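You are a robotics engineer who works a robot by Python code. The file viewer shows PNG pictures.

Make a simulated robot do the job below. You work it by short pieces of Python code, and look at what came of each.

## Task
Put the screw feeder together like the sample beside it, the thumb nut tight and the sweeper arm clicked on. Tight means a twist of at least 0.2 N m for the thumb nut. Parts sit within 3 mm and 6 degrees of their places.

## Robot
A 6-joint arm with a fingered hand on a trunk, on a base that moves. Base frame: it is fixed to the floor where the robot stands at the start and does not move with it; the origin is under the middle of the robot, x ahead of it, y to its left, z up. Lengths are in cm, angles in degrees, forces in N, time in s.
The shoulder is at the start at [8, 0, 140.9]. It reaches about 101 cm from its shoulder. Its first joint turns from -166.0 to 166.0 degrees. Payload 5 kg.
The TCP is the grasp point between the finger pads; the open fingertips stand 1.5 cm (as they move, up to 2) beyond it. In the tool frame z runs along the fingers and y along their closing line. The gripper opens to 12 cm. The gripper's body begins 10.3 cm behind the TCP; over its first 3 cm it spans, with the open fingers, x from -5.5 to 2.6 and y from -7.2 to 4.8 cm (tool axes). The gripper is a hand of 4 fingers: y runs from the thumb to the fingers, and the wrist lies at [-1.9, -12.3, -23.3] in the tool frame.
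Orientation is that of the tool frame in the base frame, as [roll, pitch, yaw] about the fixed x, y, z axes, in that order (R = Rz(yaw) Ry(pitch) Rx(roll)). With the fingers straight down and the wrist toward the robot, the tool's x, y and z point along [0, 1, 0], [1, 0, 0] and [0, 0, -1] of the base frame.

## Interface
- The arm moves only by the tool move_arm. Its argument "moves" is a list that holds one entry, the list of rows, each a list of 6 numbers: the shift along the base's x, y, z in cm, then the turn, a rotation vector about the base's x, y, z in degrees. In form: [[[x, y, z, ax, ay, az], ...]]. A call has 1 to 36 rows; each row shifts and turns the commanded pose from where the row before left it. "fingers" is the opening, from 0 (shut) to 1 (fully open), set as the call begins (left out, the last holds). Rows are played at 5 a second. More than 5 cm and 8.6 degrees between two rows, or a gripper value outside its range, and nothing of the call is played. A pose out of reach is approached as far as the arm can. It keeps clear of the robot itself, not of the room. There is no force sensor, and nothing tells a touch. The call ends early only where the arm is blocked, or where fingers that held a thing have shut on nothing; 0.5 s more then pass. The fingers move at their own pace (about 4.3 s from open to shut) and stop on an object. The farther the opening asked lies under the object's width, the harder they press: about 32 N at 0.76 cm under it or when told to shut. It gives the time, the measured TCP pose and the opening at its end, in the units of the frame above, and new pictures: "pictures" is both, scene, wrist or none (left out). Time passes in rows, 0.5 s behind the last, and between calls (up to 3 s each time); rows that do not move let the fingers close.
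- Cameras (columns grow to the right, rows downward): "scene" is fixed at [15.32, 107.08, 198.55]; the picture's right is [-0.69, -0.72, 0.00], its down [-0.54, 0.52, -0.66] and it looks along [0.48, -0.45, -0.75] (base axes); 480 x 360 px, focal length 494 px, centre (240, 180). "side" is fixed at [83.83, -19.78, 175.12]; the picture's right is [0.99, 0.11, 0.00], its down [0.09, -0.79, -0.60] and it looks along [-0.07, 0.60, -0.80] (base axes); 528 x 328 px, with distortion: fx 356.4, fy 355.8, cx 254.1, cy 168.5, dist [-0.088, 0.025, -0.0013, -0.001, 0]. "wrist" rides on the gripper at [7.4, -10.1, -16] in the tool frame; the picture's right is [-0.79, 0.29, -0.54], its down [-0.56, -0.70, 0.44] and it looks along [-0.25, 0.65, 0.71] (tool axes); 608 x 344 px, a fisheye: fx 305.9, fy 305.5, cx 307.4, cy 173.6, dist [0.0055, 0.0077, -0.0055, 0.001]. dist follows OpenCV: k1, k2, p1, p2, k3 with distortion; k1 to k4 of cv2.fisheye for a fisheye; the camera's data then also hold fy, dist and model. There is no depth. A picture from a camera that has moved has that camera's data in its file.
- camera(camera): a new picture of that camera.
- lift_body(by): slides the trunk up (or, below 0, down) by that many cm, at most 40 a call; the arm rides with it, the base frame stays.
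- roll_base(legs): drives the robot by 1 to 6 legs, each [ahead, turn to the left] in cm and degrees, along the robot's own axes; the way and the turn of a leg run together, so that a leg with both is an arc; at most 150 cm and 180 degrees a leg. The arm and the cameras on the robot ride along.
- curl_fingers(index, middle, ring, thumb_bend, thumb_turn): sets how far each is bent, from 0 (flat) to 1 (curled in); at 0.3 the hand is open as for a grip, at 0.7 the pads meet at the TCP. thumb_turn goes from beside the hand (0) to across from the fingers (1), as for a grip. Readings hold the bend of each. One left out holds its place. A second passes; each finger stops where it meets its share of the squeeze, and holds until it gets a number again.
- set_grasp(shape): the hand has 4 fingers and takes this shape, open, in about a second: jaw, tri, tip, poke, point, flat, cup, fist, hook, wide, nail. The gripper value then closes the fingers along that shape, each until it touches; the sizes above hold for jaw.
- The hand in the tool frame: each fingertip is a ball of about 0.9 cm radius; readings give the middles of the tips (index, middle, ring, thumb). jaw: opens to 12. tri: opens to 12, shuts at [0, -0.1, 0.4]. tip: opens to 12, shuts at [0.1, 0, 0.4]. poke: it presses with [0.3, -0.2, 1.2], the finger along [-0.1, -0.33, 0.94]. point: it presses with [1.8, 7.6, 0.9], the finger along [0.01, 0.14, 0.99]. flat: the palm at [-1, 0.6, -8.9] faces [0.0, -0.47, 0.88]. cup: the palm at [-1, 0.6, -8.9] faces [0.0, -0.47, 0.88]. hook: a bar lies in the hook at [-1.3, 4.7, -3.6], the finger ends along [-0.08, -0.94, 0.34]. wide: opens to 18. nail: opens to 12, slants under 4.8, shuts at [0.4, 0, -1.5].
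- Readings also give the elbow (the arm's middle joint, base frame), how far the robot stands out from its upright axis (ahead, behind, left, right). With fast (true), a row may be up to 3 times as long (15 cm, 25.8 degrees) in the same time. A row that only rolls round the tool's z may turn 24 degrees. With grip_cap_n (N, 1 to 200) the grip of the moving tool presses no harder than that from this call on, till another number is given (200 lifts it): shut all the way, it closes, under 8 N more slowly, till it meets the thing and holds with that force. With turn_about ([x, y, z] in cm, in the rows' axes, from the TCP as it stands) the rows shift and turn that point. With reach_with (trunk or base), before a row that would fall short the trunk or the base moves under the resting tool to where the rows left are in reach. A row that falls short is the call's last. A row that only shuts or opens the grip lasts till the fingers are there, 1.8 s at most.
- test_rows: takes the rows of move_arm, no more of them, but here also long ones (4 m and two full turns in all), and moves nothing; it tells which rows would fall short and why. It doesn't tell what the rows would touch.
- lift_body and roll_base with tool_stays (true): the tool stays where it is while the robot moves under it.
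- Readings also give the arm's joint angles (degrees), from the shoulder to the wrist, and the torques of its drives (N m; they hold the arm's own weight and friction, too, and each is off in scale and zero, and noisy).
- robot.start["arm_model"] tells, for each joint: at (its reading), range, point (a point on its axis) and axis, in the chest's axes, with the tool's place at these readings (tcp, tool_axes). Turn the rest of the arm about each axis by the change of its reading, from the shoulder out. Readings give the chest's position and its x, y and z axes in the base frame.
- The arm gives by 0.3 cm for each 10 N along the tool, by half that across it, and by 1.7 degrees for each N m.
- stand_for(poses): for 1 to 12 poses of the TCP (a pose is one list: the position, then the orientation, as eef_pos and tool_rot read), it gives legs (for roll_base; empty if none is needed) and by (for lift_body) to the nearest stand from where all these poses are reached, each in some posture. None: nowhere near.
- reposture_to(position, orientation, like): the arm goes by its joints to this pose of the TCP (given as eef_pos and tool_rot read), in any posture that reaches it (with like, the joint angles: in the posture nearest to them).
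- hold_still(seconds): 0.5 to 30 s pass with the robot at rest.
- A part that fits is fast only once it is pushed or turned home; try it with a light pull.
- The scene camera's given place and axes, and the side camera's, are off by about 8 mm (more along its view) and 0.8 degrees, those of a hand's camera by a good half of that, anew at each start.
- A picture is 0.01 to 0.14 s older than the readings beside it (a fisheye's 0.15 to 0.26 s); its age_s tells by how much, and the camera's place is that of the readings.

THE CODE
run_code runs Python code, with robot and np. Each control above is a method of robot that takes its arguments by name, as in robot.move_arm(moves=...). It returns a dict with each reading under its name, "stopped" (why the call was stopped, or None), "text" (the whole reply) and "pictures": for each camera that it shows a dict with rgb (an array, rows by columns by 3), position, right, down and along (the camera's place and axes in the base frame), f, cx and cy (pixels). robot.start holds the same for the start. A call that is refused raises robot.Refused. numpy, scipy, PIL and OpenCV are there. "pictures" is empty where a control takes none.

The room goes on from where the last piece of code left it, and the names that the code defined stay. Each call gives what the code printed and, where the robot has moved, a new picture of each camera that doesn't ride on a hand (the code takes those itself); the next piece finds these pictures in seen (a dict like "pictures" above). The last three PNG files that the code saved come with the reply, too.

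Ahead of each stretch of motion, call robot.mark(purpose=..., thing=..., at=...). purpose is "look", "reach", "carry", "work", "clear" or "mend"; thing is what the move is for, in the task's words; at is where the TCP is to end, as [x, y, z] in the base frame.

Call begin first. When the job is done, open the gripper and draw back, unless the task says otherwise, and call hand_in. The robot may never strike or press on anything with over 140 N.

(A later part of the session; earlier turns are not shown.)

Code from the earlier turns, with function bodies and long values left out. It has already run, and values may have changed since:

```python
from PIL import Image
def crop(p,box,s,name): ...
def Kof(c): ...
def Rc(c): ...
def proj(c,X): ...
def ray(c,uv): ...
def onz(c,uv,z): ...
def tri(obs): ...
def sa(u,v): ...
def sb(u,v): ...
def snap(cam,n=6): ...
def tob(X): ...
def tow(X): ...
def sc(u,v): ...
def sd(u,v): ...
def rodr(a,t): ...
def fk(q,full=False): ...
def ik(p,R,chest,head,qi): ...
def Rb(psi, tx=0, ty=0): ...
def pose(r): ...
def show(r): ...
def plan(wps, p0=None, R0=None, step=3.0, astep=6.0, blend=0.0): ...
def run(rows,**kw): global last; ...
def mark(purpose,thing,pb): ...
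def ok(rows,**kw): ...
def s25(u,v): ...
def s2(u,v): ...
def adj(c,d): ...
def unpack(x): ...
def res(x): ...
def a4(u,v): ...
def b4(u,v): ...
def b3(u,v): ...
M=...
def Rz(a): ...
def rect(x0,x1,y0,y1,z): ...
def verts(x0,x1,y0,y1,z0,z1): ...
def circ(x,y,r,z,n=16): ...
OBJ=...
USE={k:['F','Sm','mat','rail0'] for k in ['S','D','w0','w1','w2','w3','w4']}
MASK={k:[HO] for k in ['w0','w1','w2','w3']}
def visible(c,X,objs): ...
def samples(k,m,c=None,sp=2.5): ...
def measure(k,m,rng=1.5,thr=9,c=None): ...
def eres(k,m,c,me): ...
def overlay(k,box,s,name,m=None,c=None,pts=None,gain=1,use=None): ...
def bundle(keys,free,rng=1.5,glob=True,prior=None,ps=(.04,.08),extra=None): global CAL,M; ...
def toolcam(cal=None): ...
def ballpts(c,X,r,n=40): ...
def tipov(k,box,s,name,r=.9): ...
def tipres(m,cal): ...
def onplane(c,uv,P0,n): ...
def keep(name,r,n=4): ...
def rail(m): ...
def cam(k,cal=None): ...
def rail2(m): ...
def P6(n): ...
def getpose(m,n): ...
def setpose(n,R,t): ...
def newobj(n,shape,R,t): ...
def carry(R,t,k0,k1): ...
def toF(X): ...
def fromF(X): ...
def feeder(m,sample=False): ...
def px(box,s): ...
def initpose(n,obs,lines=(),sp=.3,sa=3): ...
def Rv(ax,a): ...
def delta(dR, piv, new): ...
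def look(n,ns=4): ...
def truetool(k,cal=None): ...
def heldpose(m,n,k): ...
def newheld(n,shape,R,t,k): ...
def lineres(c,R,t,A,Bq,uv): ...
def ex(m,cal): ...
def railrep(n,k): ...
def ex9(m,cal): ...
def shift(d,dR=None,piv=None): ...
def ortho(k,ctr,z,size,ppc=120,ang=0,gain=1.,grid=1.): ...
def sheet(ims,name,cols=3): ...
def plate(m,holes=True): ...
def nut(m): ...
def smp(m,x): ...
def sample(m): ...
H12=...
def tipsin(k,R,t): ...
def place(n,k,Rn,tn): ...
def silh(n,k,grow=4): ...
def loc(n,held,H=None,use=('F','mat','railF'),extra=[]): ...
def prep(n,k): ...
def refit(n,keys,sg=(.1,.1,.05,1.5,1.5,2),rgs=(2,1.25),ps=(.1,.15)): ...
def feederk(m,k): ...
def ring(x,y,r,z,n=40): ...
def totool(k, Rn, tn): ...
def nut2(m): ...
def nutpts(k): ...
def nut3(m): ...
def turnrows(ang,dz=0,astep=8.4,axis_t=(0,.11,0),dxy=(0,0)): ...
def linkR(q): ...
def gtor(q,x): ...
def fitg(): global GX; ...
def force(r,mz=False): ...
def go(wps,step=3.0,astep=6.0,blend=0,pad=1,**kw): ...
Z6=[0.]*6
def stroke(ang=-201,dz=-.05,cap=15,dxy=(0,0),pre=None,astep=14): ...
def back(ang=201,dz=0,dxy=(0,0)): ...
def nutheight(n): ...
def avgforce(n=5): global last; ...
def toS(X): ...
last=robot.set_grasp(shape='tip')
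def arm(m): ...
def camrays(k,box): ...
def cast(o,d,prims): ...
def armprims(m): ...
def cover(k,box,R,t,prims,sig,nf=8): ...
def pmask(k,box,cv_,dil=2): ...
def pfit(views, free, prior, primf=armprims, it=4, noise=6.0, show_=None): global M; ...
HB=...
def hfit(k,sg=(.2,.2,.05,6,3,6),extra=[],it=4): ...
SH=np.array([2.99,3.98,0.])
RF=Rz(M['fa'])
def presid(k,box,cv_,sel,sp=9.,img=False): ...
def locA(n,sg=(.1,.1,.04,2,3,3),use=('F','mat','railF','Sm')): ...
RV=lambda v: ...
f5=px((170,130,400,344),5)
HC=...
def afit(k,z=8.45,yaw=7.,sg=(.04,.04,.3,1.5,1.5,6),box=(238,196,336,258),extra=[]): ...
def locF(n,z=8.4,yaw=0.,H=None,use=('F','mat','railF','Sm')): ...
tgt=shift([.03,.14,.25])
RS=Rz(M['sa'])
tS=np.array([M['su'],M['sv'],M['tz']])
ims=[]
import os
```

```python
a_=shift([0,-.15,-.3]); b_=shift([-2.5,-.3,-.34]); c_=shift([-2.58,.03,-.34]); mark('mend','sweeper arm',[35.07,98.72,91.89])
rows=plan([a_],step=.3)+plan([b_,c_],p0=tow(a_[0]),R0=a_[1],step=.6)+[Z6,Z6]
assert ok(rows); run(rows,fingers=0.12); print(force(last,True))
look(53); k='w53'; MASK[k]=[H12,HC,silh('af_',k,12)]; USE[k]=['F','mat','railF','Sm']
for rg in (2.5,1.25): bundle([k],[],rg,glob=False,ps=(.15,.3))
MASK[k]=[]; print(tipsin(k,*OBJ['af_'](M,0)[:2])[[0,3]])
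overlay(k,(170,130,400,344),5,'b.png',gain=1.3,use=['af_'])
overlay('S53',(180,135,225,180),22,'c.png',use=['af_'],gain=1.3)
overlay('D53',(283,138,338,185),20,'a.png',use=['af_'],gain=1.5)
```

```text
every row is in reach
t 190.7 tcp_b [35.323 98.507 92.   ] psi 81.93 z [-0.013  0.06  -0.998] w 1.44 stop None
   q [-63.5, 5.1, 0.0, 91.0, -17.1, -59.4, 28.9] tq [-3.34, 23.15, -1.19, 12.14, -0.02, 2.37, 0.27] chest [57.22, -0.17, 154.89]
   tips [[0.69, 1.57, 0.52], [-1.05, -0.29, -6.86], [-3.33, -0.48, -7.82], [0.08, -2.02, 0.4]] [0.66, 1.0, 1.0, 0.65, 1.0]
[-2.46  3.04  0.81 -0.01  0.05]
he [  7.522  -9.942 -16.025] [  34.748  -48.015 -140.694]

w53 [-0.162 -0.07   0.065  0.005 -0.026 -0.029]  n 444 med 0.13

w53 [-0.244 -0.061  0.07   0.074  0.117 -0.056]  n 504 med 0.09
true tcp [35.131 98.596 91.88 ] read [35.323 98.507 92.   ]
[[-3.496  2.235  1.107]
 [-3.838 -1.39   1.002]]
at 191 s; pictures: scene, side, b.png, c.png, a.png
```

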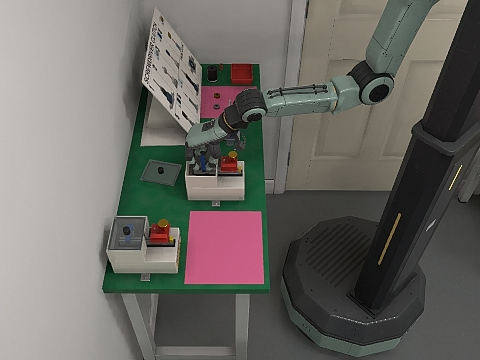

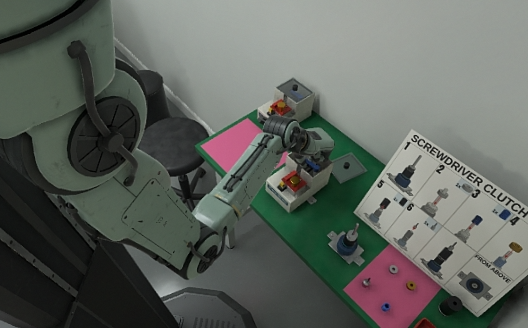

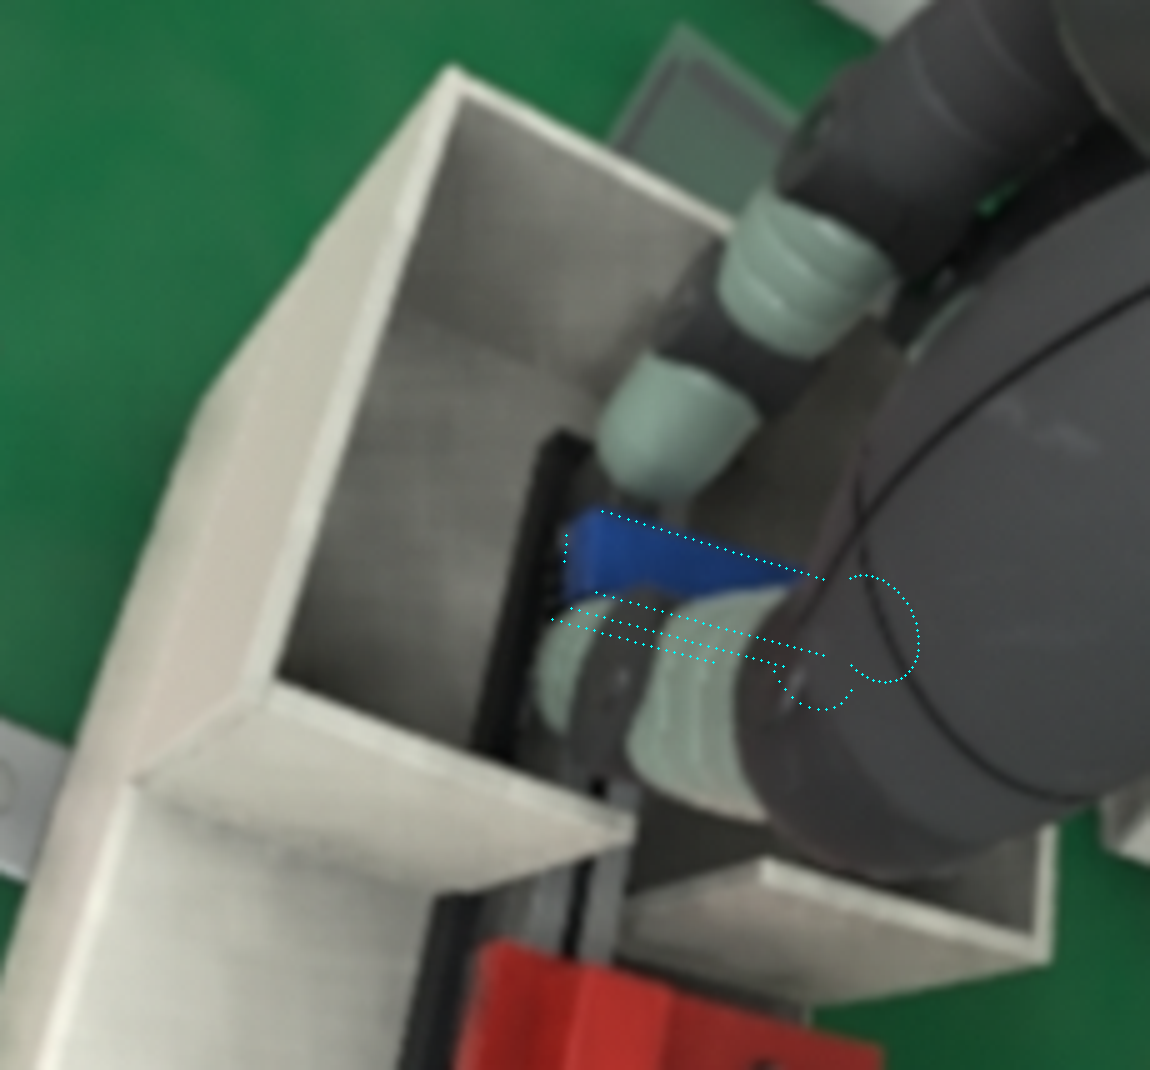

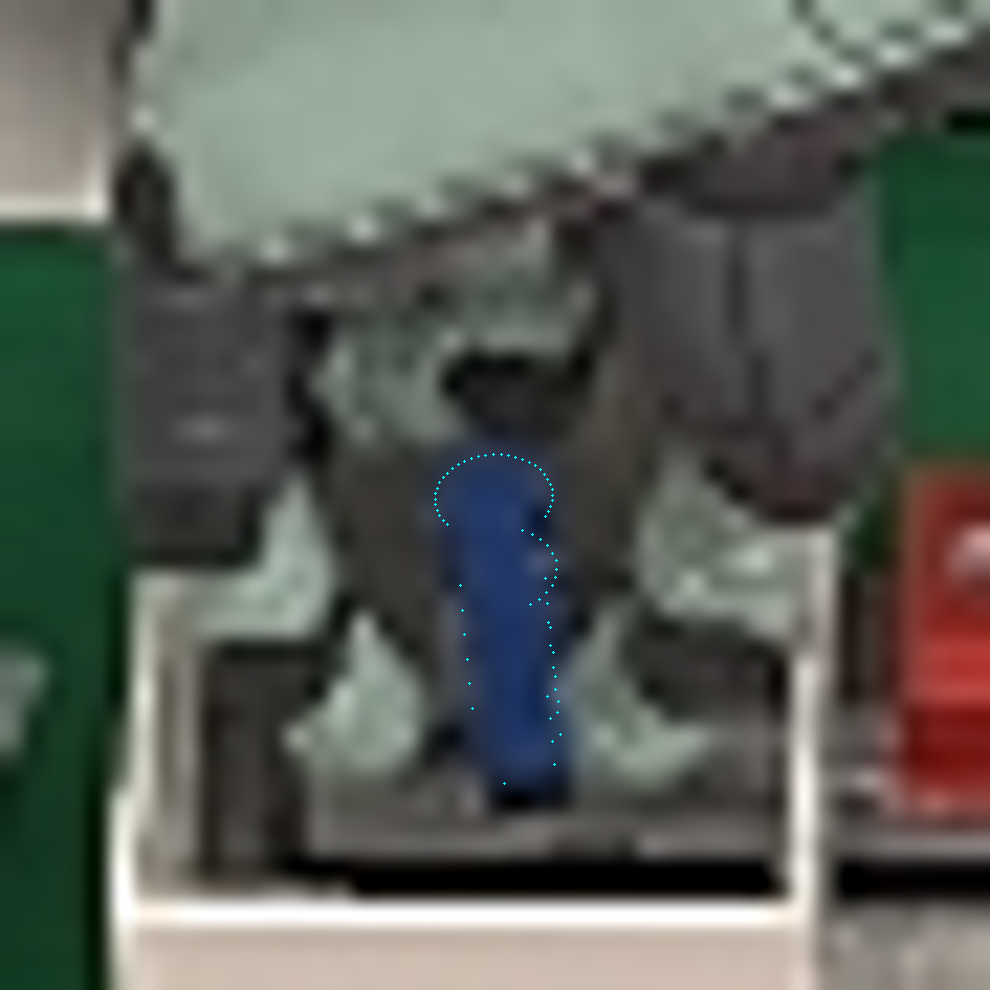

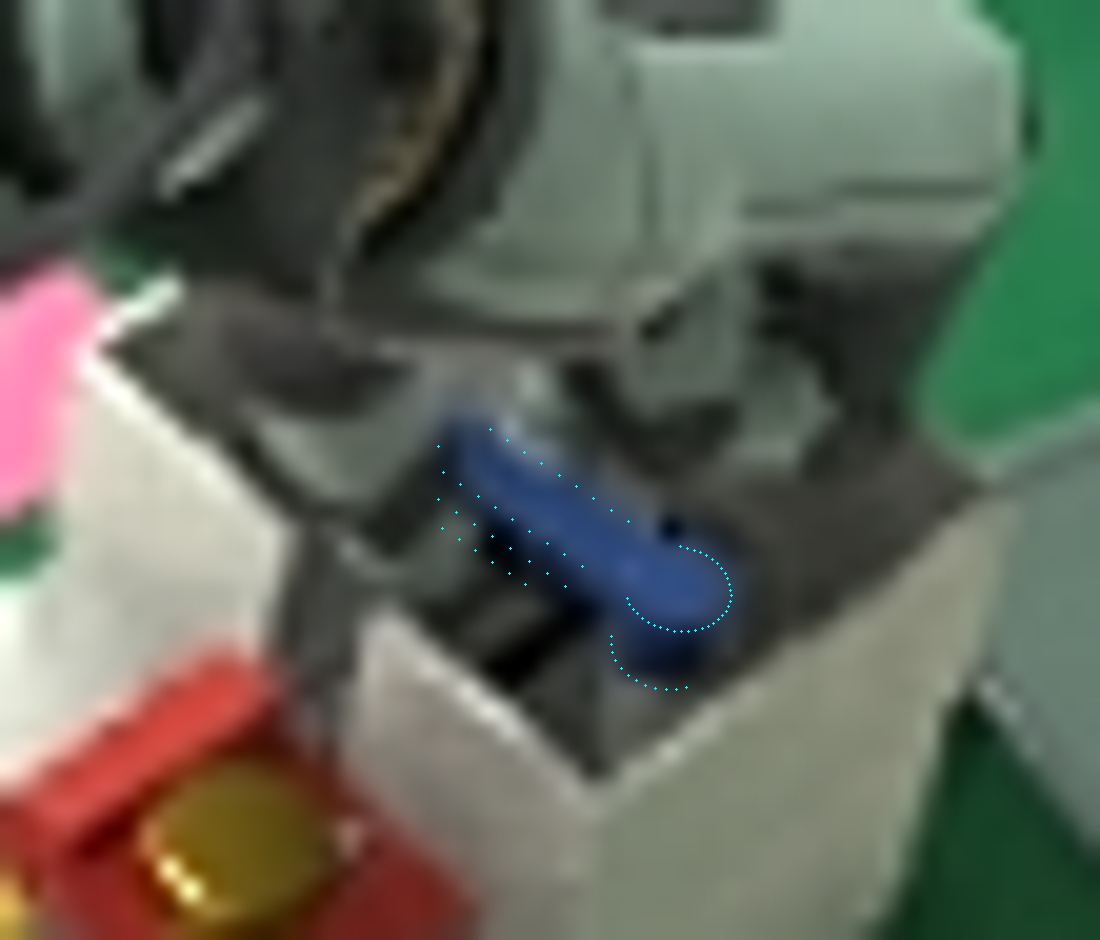

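```python
HD=np.array([f5(*p) for p in [(900,890),(750,835),(570,780),(520,680),(535,620),(580,585),(640,575),(690,580),(790,570),(830,480),(790,430),(750,470),(700,505),(650,512),(610,495),(585,450),(610,380),(720,230),(830,80)]]+[(400,84),(440,88),(608,150),(608,344),(330,344)])
def yawfit(k,yaw,z=8.39):
    MASK[k]=[HD]; afit(k,z,yaw,sg=(.003,.003,.02,.1,.1,6),box=(270,215,340,260))
yawfit('w53',7)
tgt=shift([0,.3,0]); mark('mend','sweeper arm',tgt[0])
go([tgt],step=.15,pad=2)
def locD(n,yaw=7):
    look(n); k='w%d'%n; MASK[k]=[H12,HD,silh('af_',k,12)]; USE[k]=['F','mat','railF','Sm']
    for rg in (3,2,1.25): bundle([k],[],rg,glob=False,ps=(.15,.3))
    yawfit(k,yaw); print(tipsin(k,*OBJ['af_'](M,0)[:2])[[0,3]])
    overlay(k,(170,130,400,344),5,'b.png',gain=1.3,use=['af_'])
    overlay('S%d'%n,(180,135,225,180),22,'c.png',use=['af_'],gain=1.3)
locD(54,6)
```

```text
rms 1.19 af_x=2.990(0.003) af_y=3.980(0.003) af_z=8.397(0.015) af_a=-0.014(0.100) af_b=0.010(0.095) af_c=7.235(0.250)
every row is in reach
t 192.4 tcp_b [35.366 98.534 91.99 ] psi 82.05 z [-0.01   0.054 -0.998] w 1.36 stop None
   q [-63.4, 5.4, 0.0, 90.7, -17.0, -59.6, 28.6] tq [-3.47, 27.27, -1.58, 12.88, -0.05, 3.59, 0.48] chest [57.33, -0.33, 154.89]
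   tips [[0.69, 1.57, 0.52], [-1.05, -0.29, -6.86], [-3.33, -0.48, -7.82], [0.25, -2.01, 0.41]] [0.66, 1.0, 1.0, 0.66, 1.0]
   force [-3.94  8.94 -0.33 -0.06  0.05]
he [  7.555  -9.983 -16.005] [  34.711  -48.114 -140.615]

w54 [-0.185 -0.052  0.071  0.13   0.05   0.068]  n 485 med 0.14

w54 [-0.227 -0.053  0.066  0.157  0.132  0.047]  n 553 med 0.11

w54 [-0.229 -0.049  0.065  0.167  0.141  0.054]  n 520 med 0.09
rms 1.20 af_x=2.990(0.003) af_y=3.980(0.003) af_z=8.393(0.016) af_a=-0.006(0.100) af_b=-0.002(0.095) af_c=6.951(0.283)
true tcp [35.166 98.639 91.884] read [35.366 98.534 91.99 ]
[[-3.461  2.269  1.093]
 [-3.956 -1.304  0.992]]
at 192 s; pictures: scene, side, a.png, b.png, c.png
```

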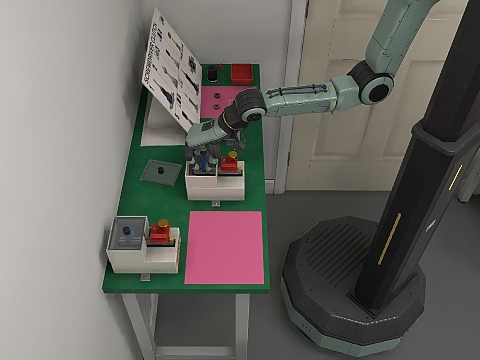

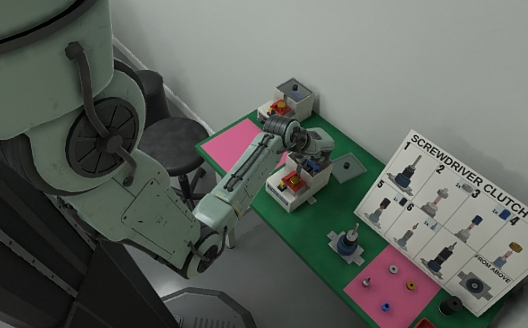

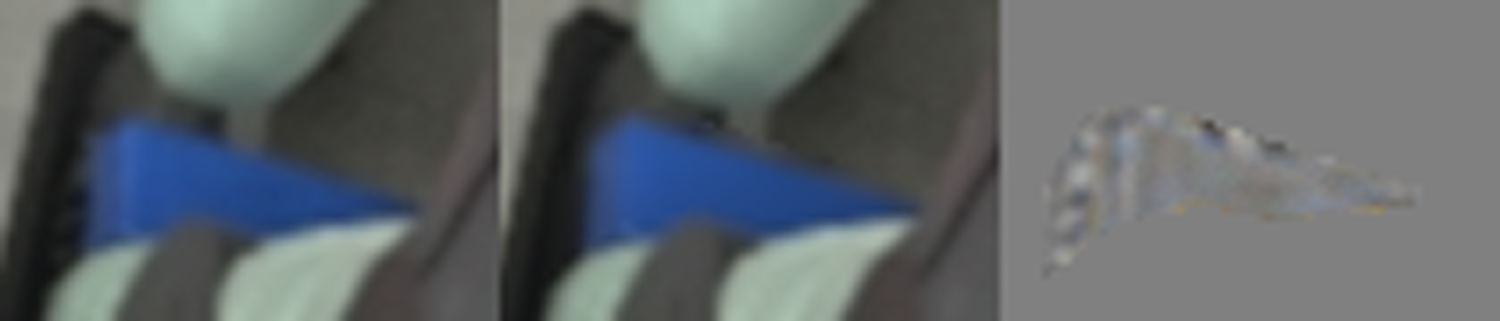

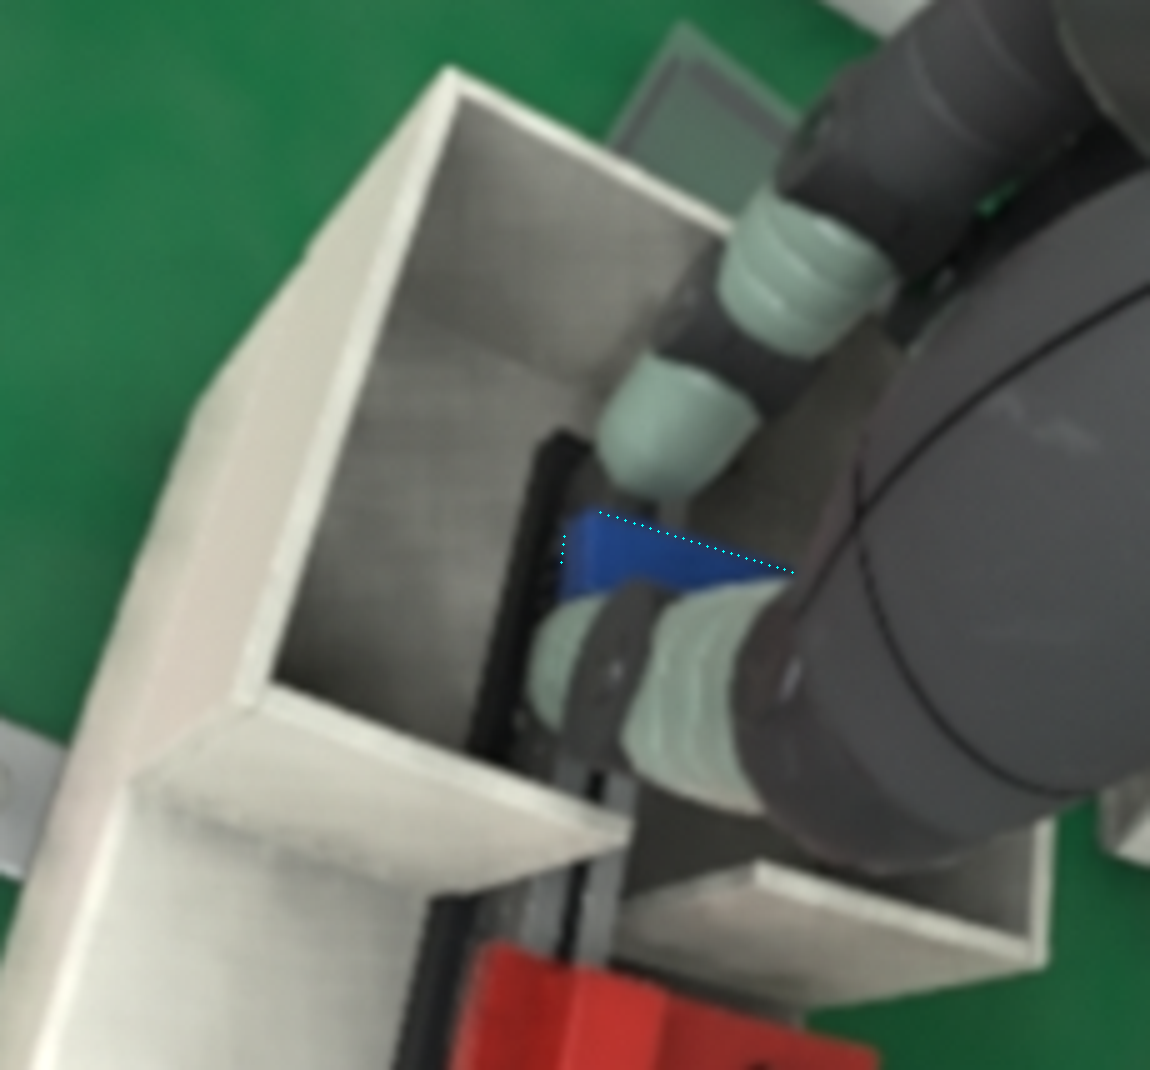

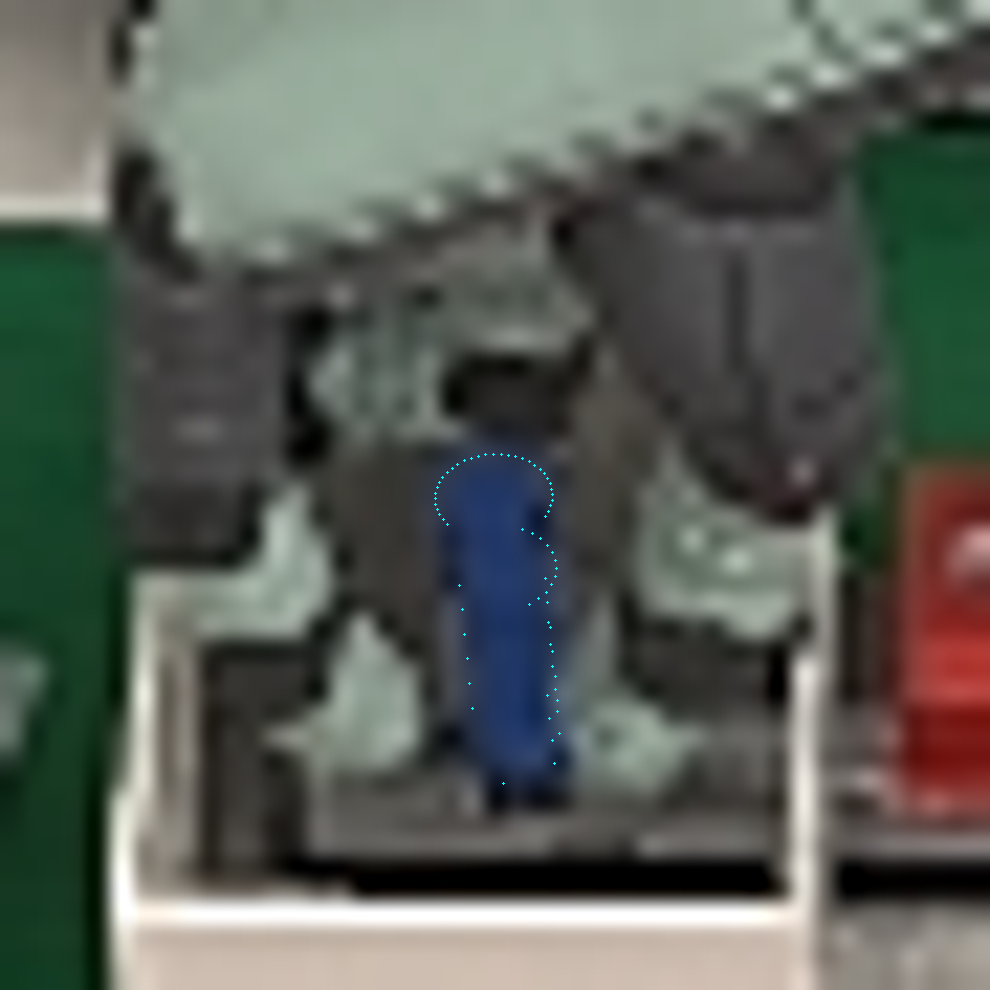

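```python
a_=shift([0.1,-.85,0]); b_=shift([2.48,-.68,-.09],Rz(3.2)); mark('mend','sweeper arm',[37.55,98.34,91.8])
go([a_,b_],step=.7,pad=2)
look(55); k='w55'; MASK[k]=[H12,HC,HD,silh('af_',k,9)]; USE[k]=['F','mat','railF','Sm']
for rg in (3,2,1.25): bundle([k],[],rg,glob=False,ps=(.15,.3))
MASK[k]=[HC,HD]; afit(k,8.39,7.); afit(k,8.39,7.,sg=(.003,.003,.3,.1,.1,6))
print(tipsin(k,*OBJ['af_'](M,0)[:2])[[0,3]])
overlay(k,(170,130,400,344),5,'b.png',gain=1.3,use=['af_'])
```

```text
every row is in reach
t 194.7 tcp_b [37.558 98.243 91.9  ] psi 84.72 z [-0.015  0.066 -0.998] w 1.39 stop None
   q [-59.5, 3.5, 0.0, 92.7, -12.6, -57.3, 21.3] tq [-1.43, 20.49, -0.97, 10.92, -0.3, 1.46, 0.03] chest [57.36, -0.22, 154.9]
   tips [[0.69, 1.57, 0.52], [-1.05, -0.29, -6.86], [-3.33, -0.48, -7.82], [0.08, -1.56, 0.3]] [0.65, 1.0, 1.0, 0.65, 1.0]
   force [ 0.63  0.4  -0.08  0.02  0.05]
he [  7.401  -9.847 -16.007] [  34.812  -48.033 -140.431]

w55 [-0.138 -0.033  0.055 -0.017  0.111 -0.063]  n 665 med 0.20

w55 [-0.157 -0.037  0.046 -0.01   0.157 -0.075]  n 639 med 0.16

w55 [-0.169 -0.035  0.044 -0.001  0.184 -0.074]  n 587 med 0.14
rms 1.46 af_x=2.902(0.019) af_y=3.973(0.020) af_z=8.540(0.030) af_a=1.214(0.529) af_b=0.584(0.438) af_c=8.194(0.296)
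rms 1.48 af_x=2.989(0.003) af_y=3.980(0.003) af_z=8.396(0.017) af_a=0.002(0.098) af_b=-0.059(0.095) af_c=7.074(0.161)
true tcp [37.494 98.313 91.834] read [37.558 98.243 91.9  ]
[[-1.264  1.655  1.056]
 [-1.336 -1.541  1.058]]
at 195 s; pictures: scene, side, a.png, b.png
```

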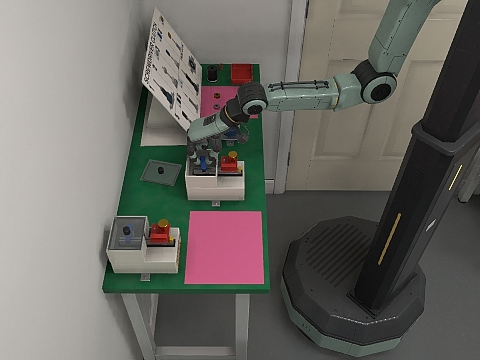

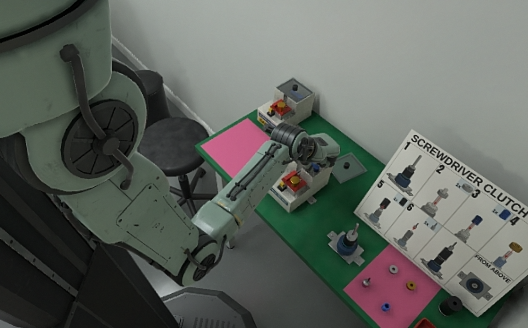

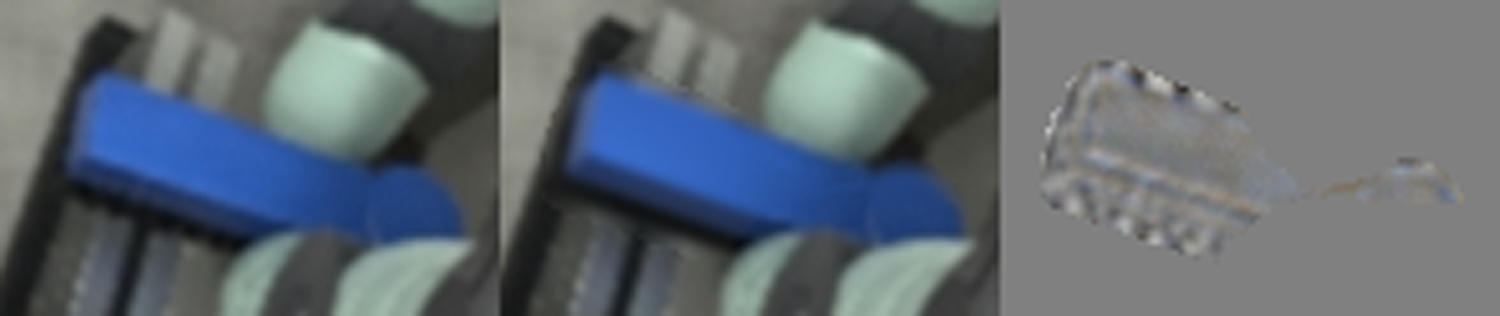

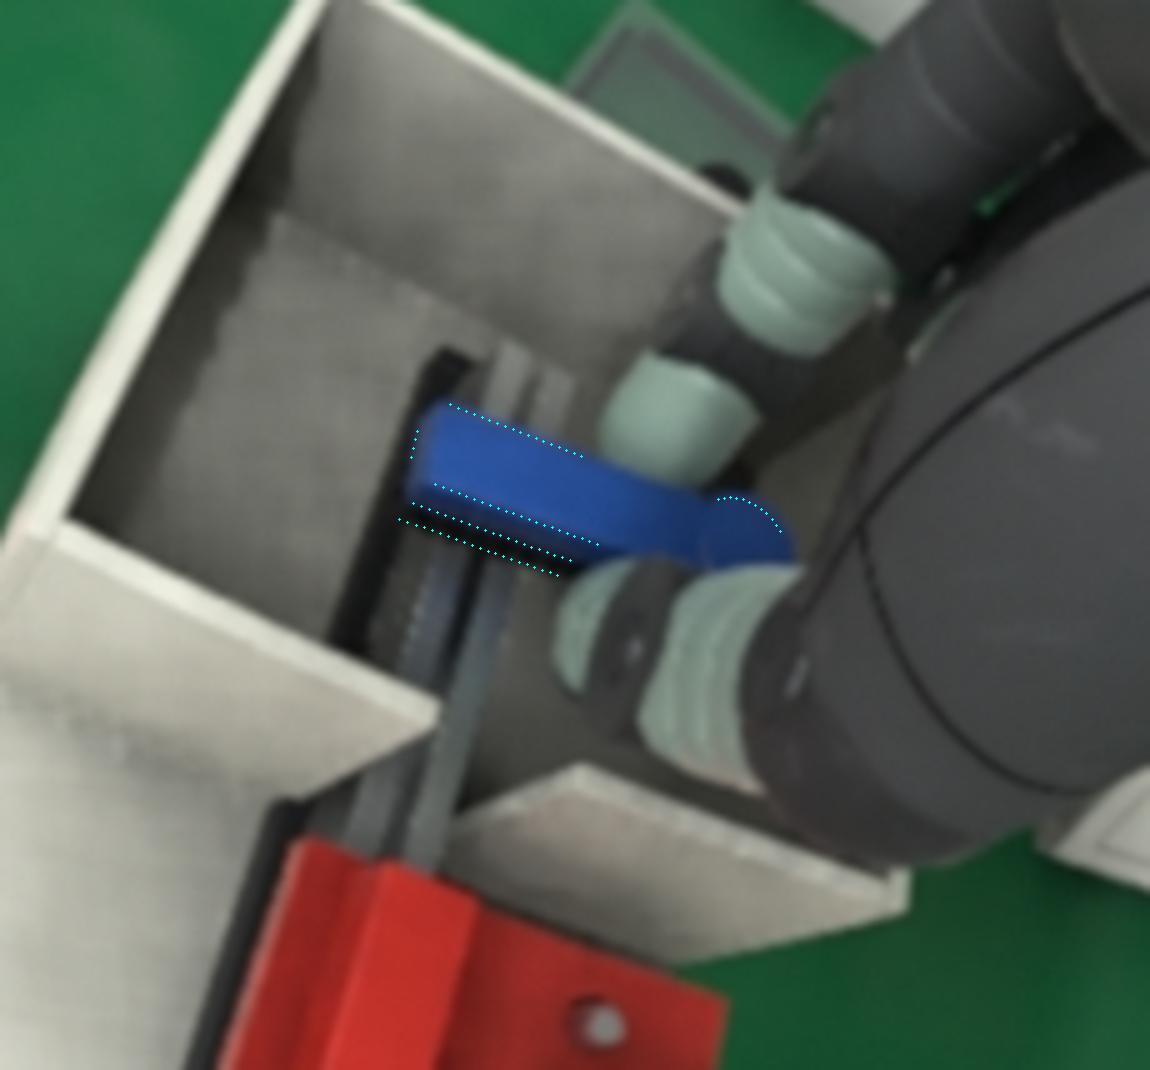

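```python
run([[0,0,-.1,0,0,0],Z6,Z6,Z6],fingers=0,grip_cap_n=20); print(force(last,True))
tgt=shift([0,0,.8]); mark('mend','sweeper arm',tgt[0])
go([tgt],step=.25,pad=2)
locF(56,z=8.4,yaw=7)
```

```text
t 196.0 tcp_b [37.417 98.275 91.82 ] psi 84.82 z [-0.017  0.063 -0.998] w 0.9 stop None
   q [-59.5, 3.5, 0.0, 92.5, -12.6, -57.1, 21.3] tq [-2.13, 19.73, -1.12, 10.29, -0.15, 1.09, 0.0] chest [57.39, -0.18, 154.9]
   tips [[0.18, 1.17, 0.54], [-1.13, -0.42, -6.38], [-3.31, -0.75, -7.34], [-0.01, -1.45, 0.25]] [0.67, 0.98, 1.0, 0.67, 1.0]
[ 0.21 -1.07 -0.54  0.05  0.05]
every row is in reach
t 197.7 tcp_b [37.638 98.319 92.47 ] psi 84.72 z [-0.017  0.063 -0.998] w 0.78 stop None
   q [-59.5, 3.5, 0.0, 93.9, -12.4, -58.5, 20.9] tq [-2.34, 20.22, -1.68, 10.62, -0.16, 1.32, 0.08] chest [57.36, -0.24, 154.9]
   tips [[0.39, 1.24, 0.48], [-1.09, -0.27, -6.92], [-3.3, -0.46, -7.82], [-0.06, -1.32, 0.26]] [0.68, 1.0, 1.0, 0.67, 1.0]
   force [-0.1  -0.22 -0.37 -0.01  0.05]
he [  7.457 -10.021 -16.046] [  35.029  -48.15  -140.415]

w56 [-0.108 -0.057  0.     0.074  0.118 -0.051]  n 641 med 0.20

w56 [-0.173 -0.075 -0.038  0.083  0.273 -0.099]  n 622 med 0.15
rms 3.47 af_x=2.995(0.020) af_y=4.057(0.025) af_z=8.103(0.039) af_a=-3.710(0.548) af_b=1.854(0.441) af_c=7.194(0.385)
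rms 3.59 af_x=2.990(0.003) af_y=3.981(0.003) af_z=8.448(0.019) af_a=-0.029(0.099) af_b=0.030(0.093) af_c=6.369(0.187)
true tcp [37.535 98.354 92.522] read [37.638 98.319 92.47 ]
[[-1.015  1.289  1.702]
 [-1.089 -1.318  1.746]]
at 198 s; pictures: scene, side, a.png, b.png, c.png
```

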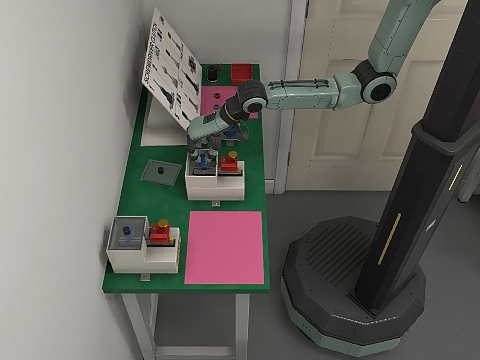

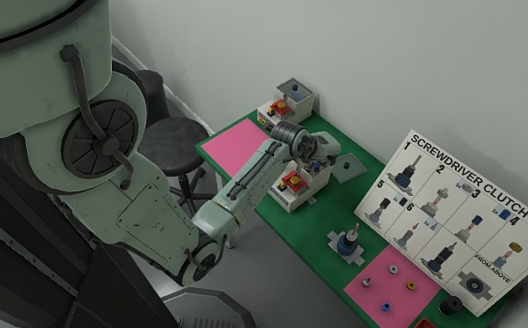

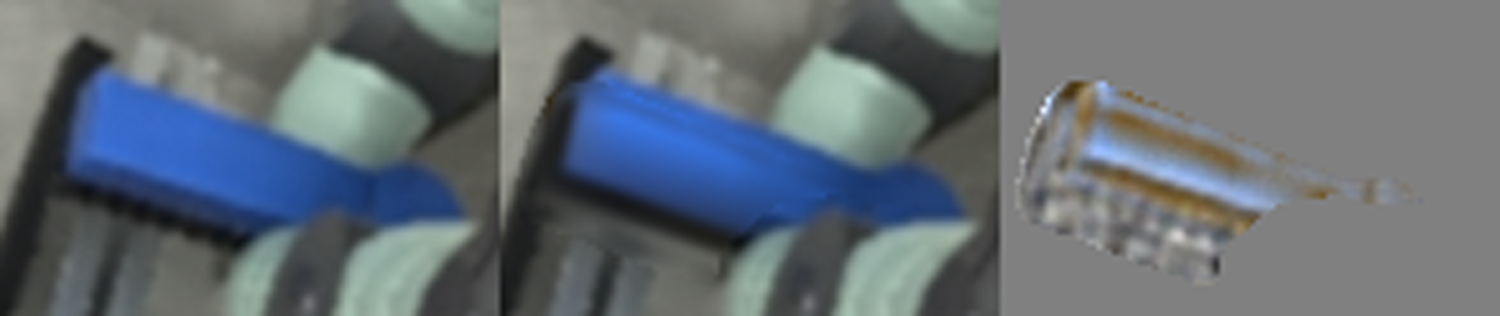

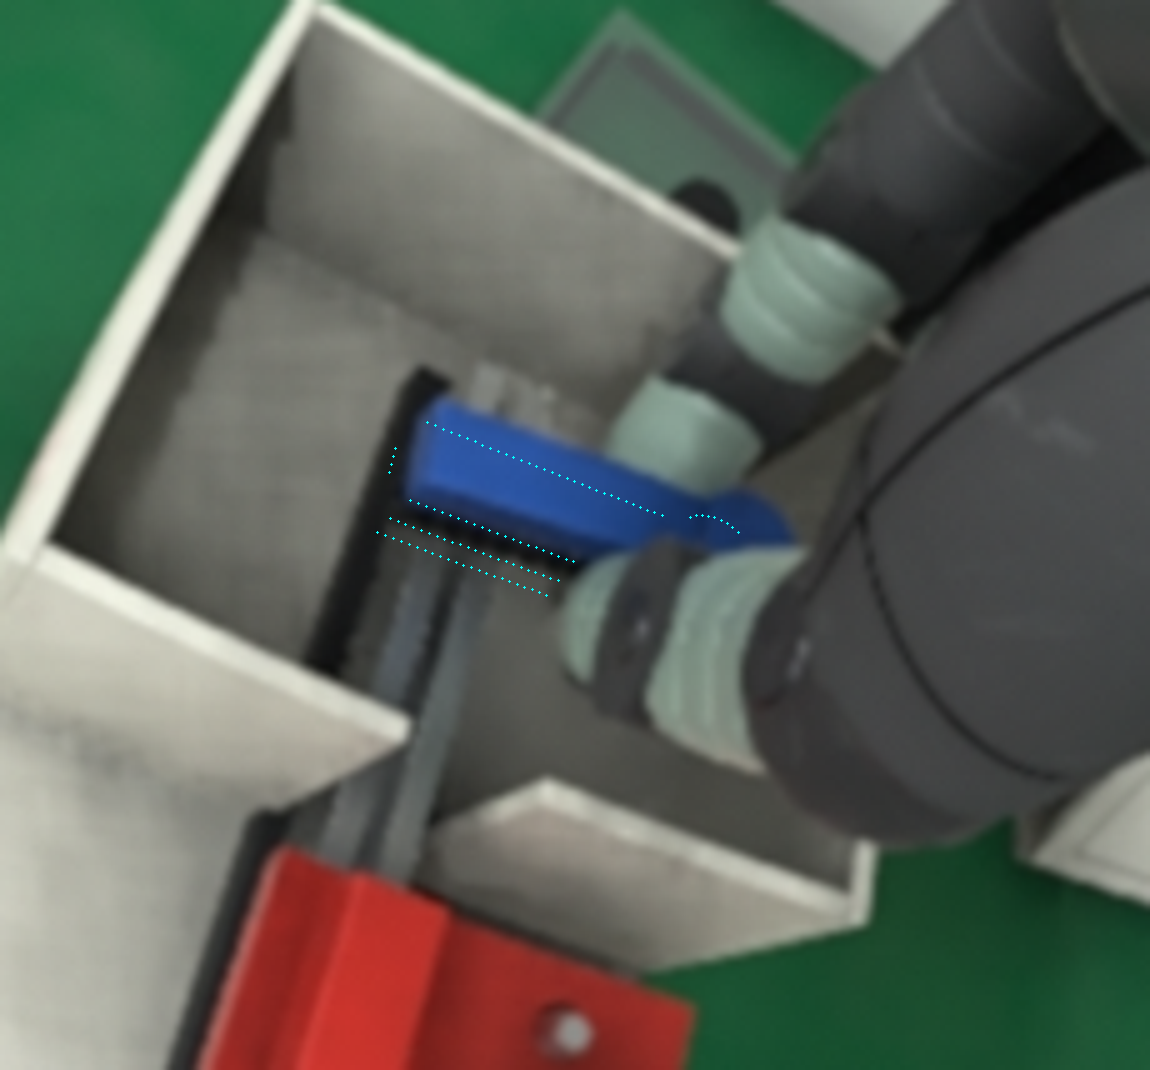

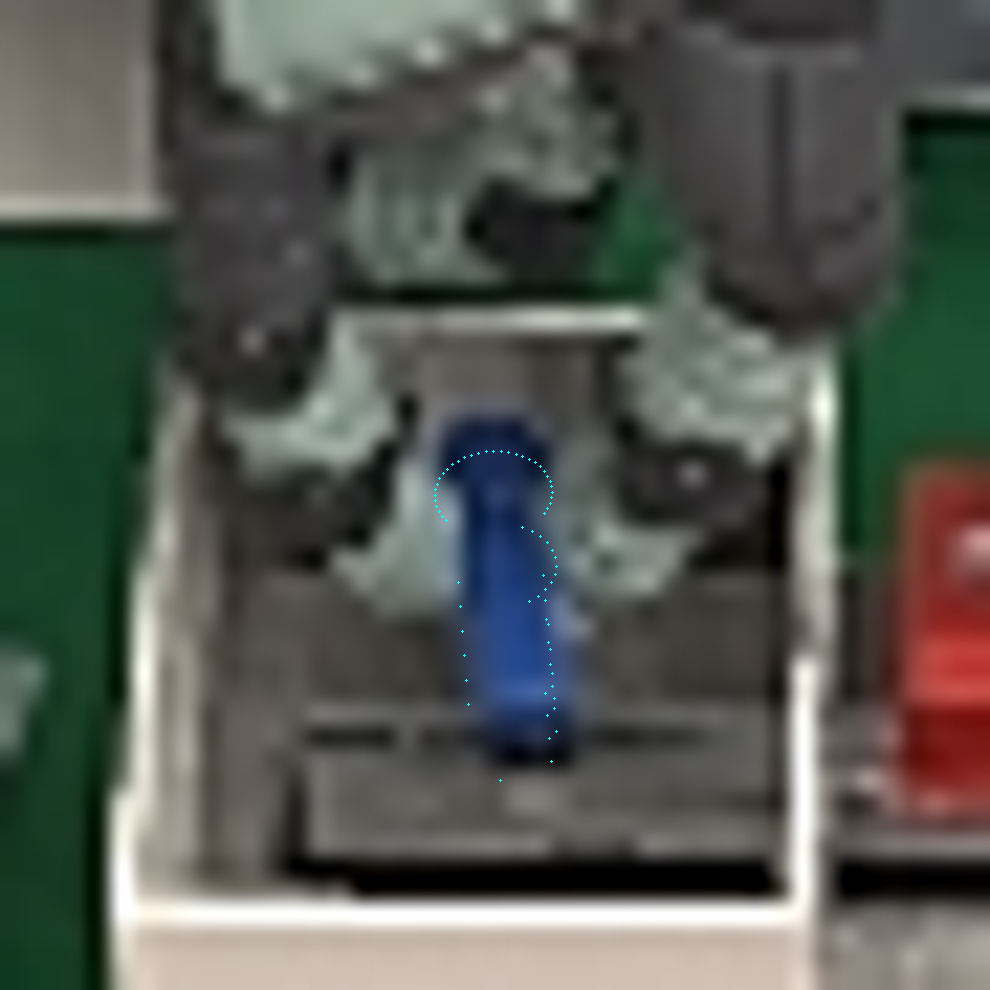

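```python
k='w56'; M.update(af_z=9.2,af_c=7.5); MASK[k]=[H12,HB,HC,silh('af_',k,7)]; USE[k]=['F','mat','railF','Sm']
for rg in (2,1.25): bundle([k],[],rg,glob=False,ps=(.15,.3))
MASK[k]=[HB]; afit(k,9.2,7.5,sg=(.06,.06,.2,3,3,4))
R_,t_=OBJ['af_'](M,0)[:2]; print(tipsin(k,R_,t_)[[0,3]])
newheld('ah_',arm,R_,t_,k); print([round(M[a],2) for a in P6('ah_')])
overlay(k,(170,130,400,344),5,'b.png',gain=1.3,use=['ah_'])
overlay('S56',(180,135,225,180),22,'c.png',use=['ah_'],gain=1.3)
```

```text
w56 [-0.17  -0.073 -0.034  0.087  0.262 -0.1  ]  n 646 med 0.16

w56 [-0.18  -0.074 -0.037  0.09   0.284 -0.104]  n 612 med 0.15
rms 1.35 af_x=2.991(0.020) af_y=3.979(0.022) af_z=9.327(0.027) af_a=-0.759(0.582) af_b=-1.401(0.495) af_c=7.834(0.315)
true tcp [37.532 98.356 92.52 ] read [37.638 98.319 92.47 ]
[[-0.965  1.305  0.865]
 [-1.106 -1.3    0.87 ]]
[0.88, 0.13, -1.21, -4.37, -2.48, 13.04]
at 198 s; pictures: a.png, b.png, c.png
```

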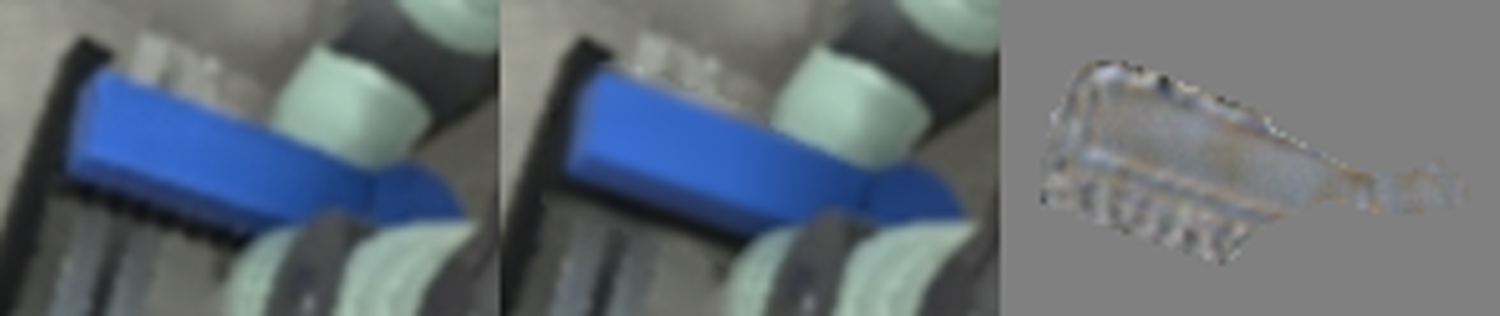

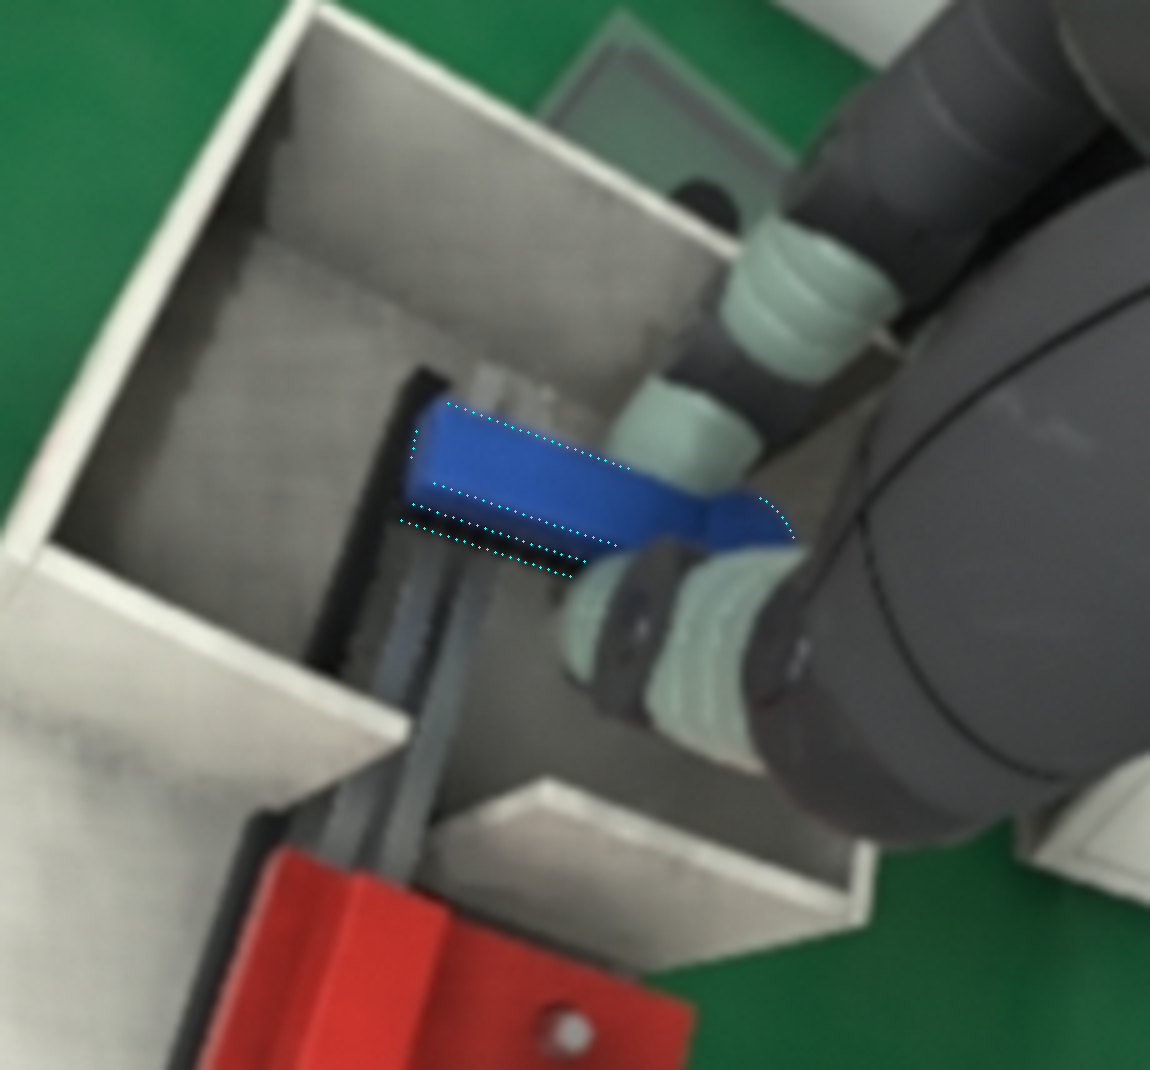

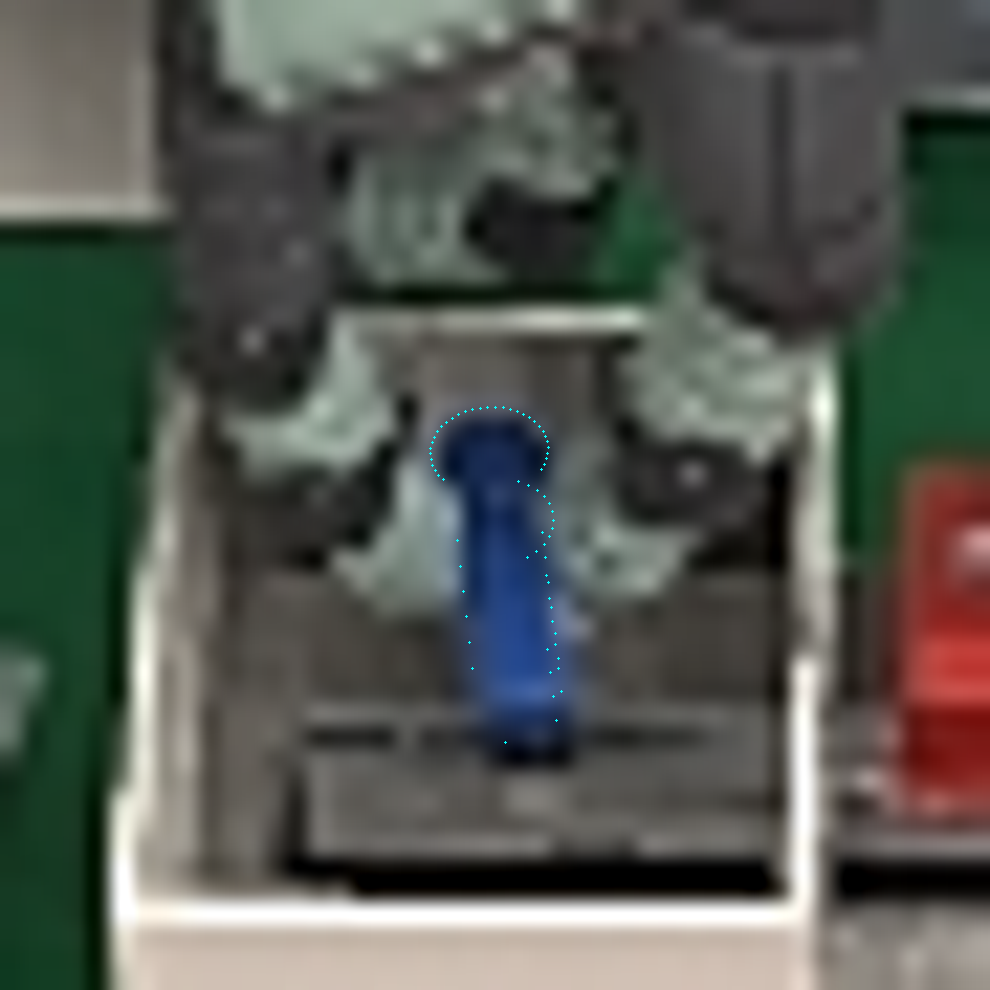

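```python
Rg=RF@Rz(-1.0)@RV([-.3,-.5,0])
a_=place('ah_','w56',Rg@Rz(2.5),fromF(SH+[0,0,10.5])); tgt=place('ah_','w56',Rg,fromF(SH+[0,0,9.6])); mark('mend','sweeper arm',tgt[0]-[0,0,1.2])
go([shift([0,0,.4]),a_,tgt],step=.5,astep=3,pad=2)
locA(57,sg=(.1,.1,.05,2,3,3))
```

```text
every row is in reach
t 199.6 tcp_b [37.501 98.217 92.83 ] psi 76.45 z [-0.021  0.075 -0.997] w 0.9 stop None
   q [-62.0, 3.8, 0.0, 93.9, -19.2, -61.1, 33.1] tq [-2.1, 19.29, -1.55, 11.04, -0.41, 1.22, 0.03] chest [57.37, -0.21, 154.9]
   tips [[0.17, 1.24, 0.55], [-1.09, -0.27, -6.92], [-3.3, -0.46, -7.82], [0.06, -1.43, 0.33]] [0.67, 1.0, 1.0, 0.67, 1.0]
   force [ 0.25 -0.99  0.55  0.03  0.05]
he [  7.522  -9.814 -16.057] [  35.012  -48.08  -140.592]

w57 [-0.146 -0.072  0.038  0.018  0.297 -0.043]  n 626 med 0.13

w57 [-0.151 -0.067  0.046  0.033  0.301 -0.036]  n 592 med 0.10
rms 3.03 ah_x=0.839(0.022) ah_y=0.070(0.022) ah_z=-1.284(0.029) ah_a=-2.554(0.609) ah_b=-0.919(0.615) ah_c=10.168(0.424)
rot [ 1.73   0.696 -3.392] hub [2.858 3.81  9.548]
true tcp [37.463 98.343 92.832] read [37.501 98.217 92.83 ]
[[-0.78   1.294  0.801]
 [-1.142 -1.361  0.9  ]]
at 200 s; pictures: scene, side, a.png, b.png, c.png
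```

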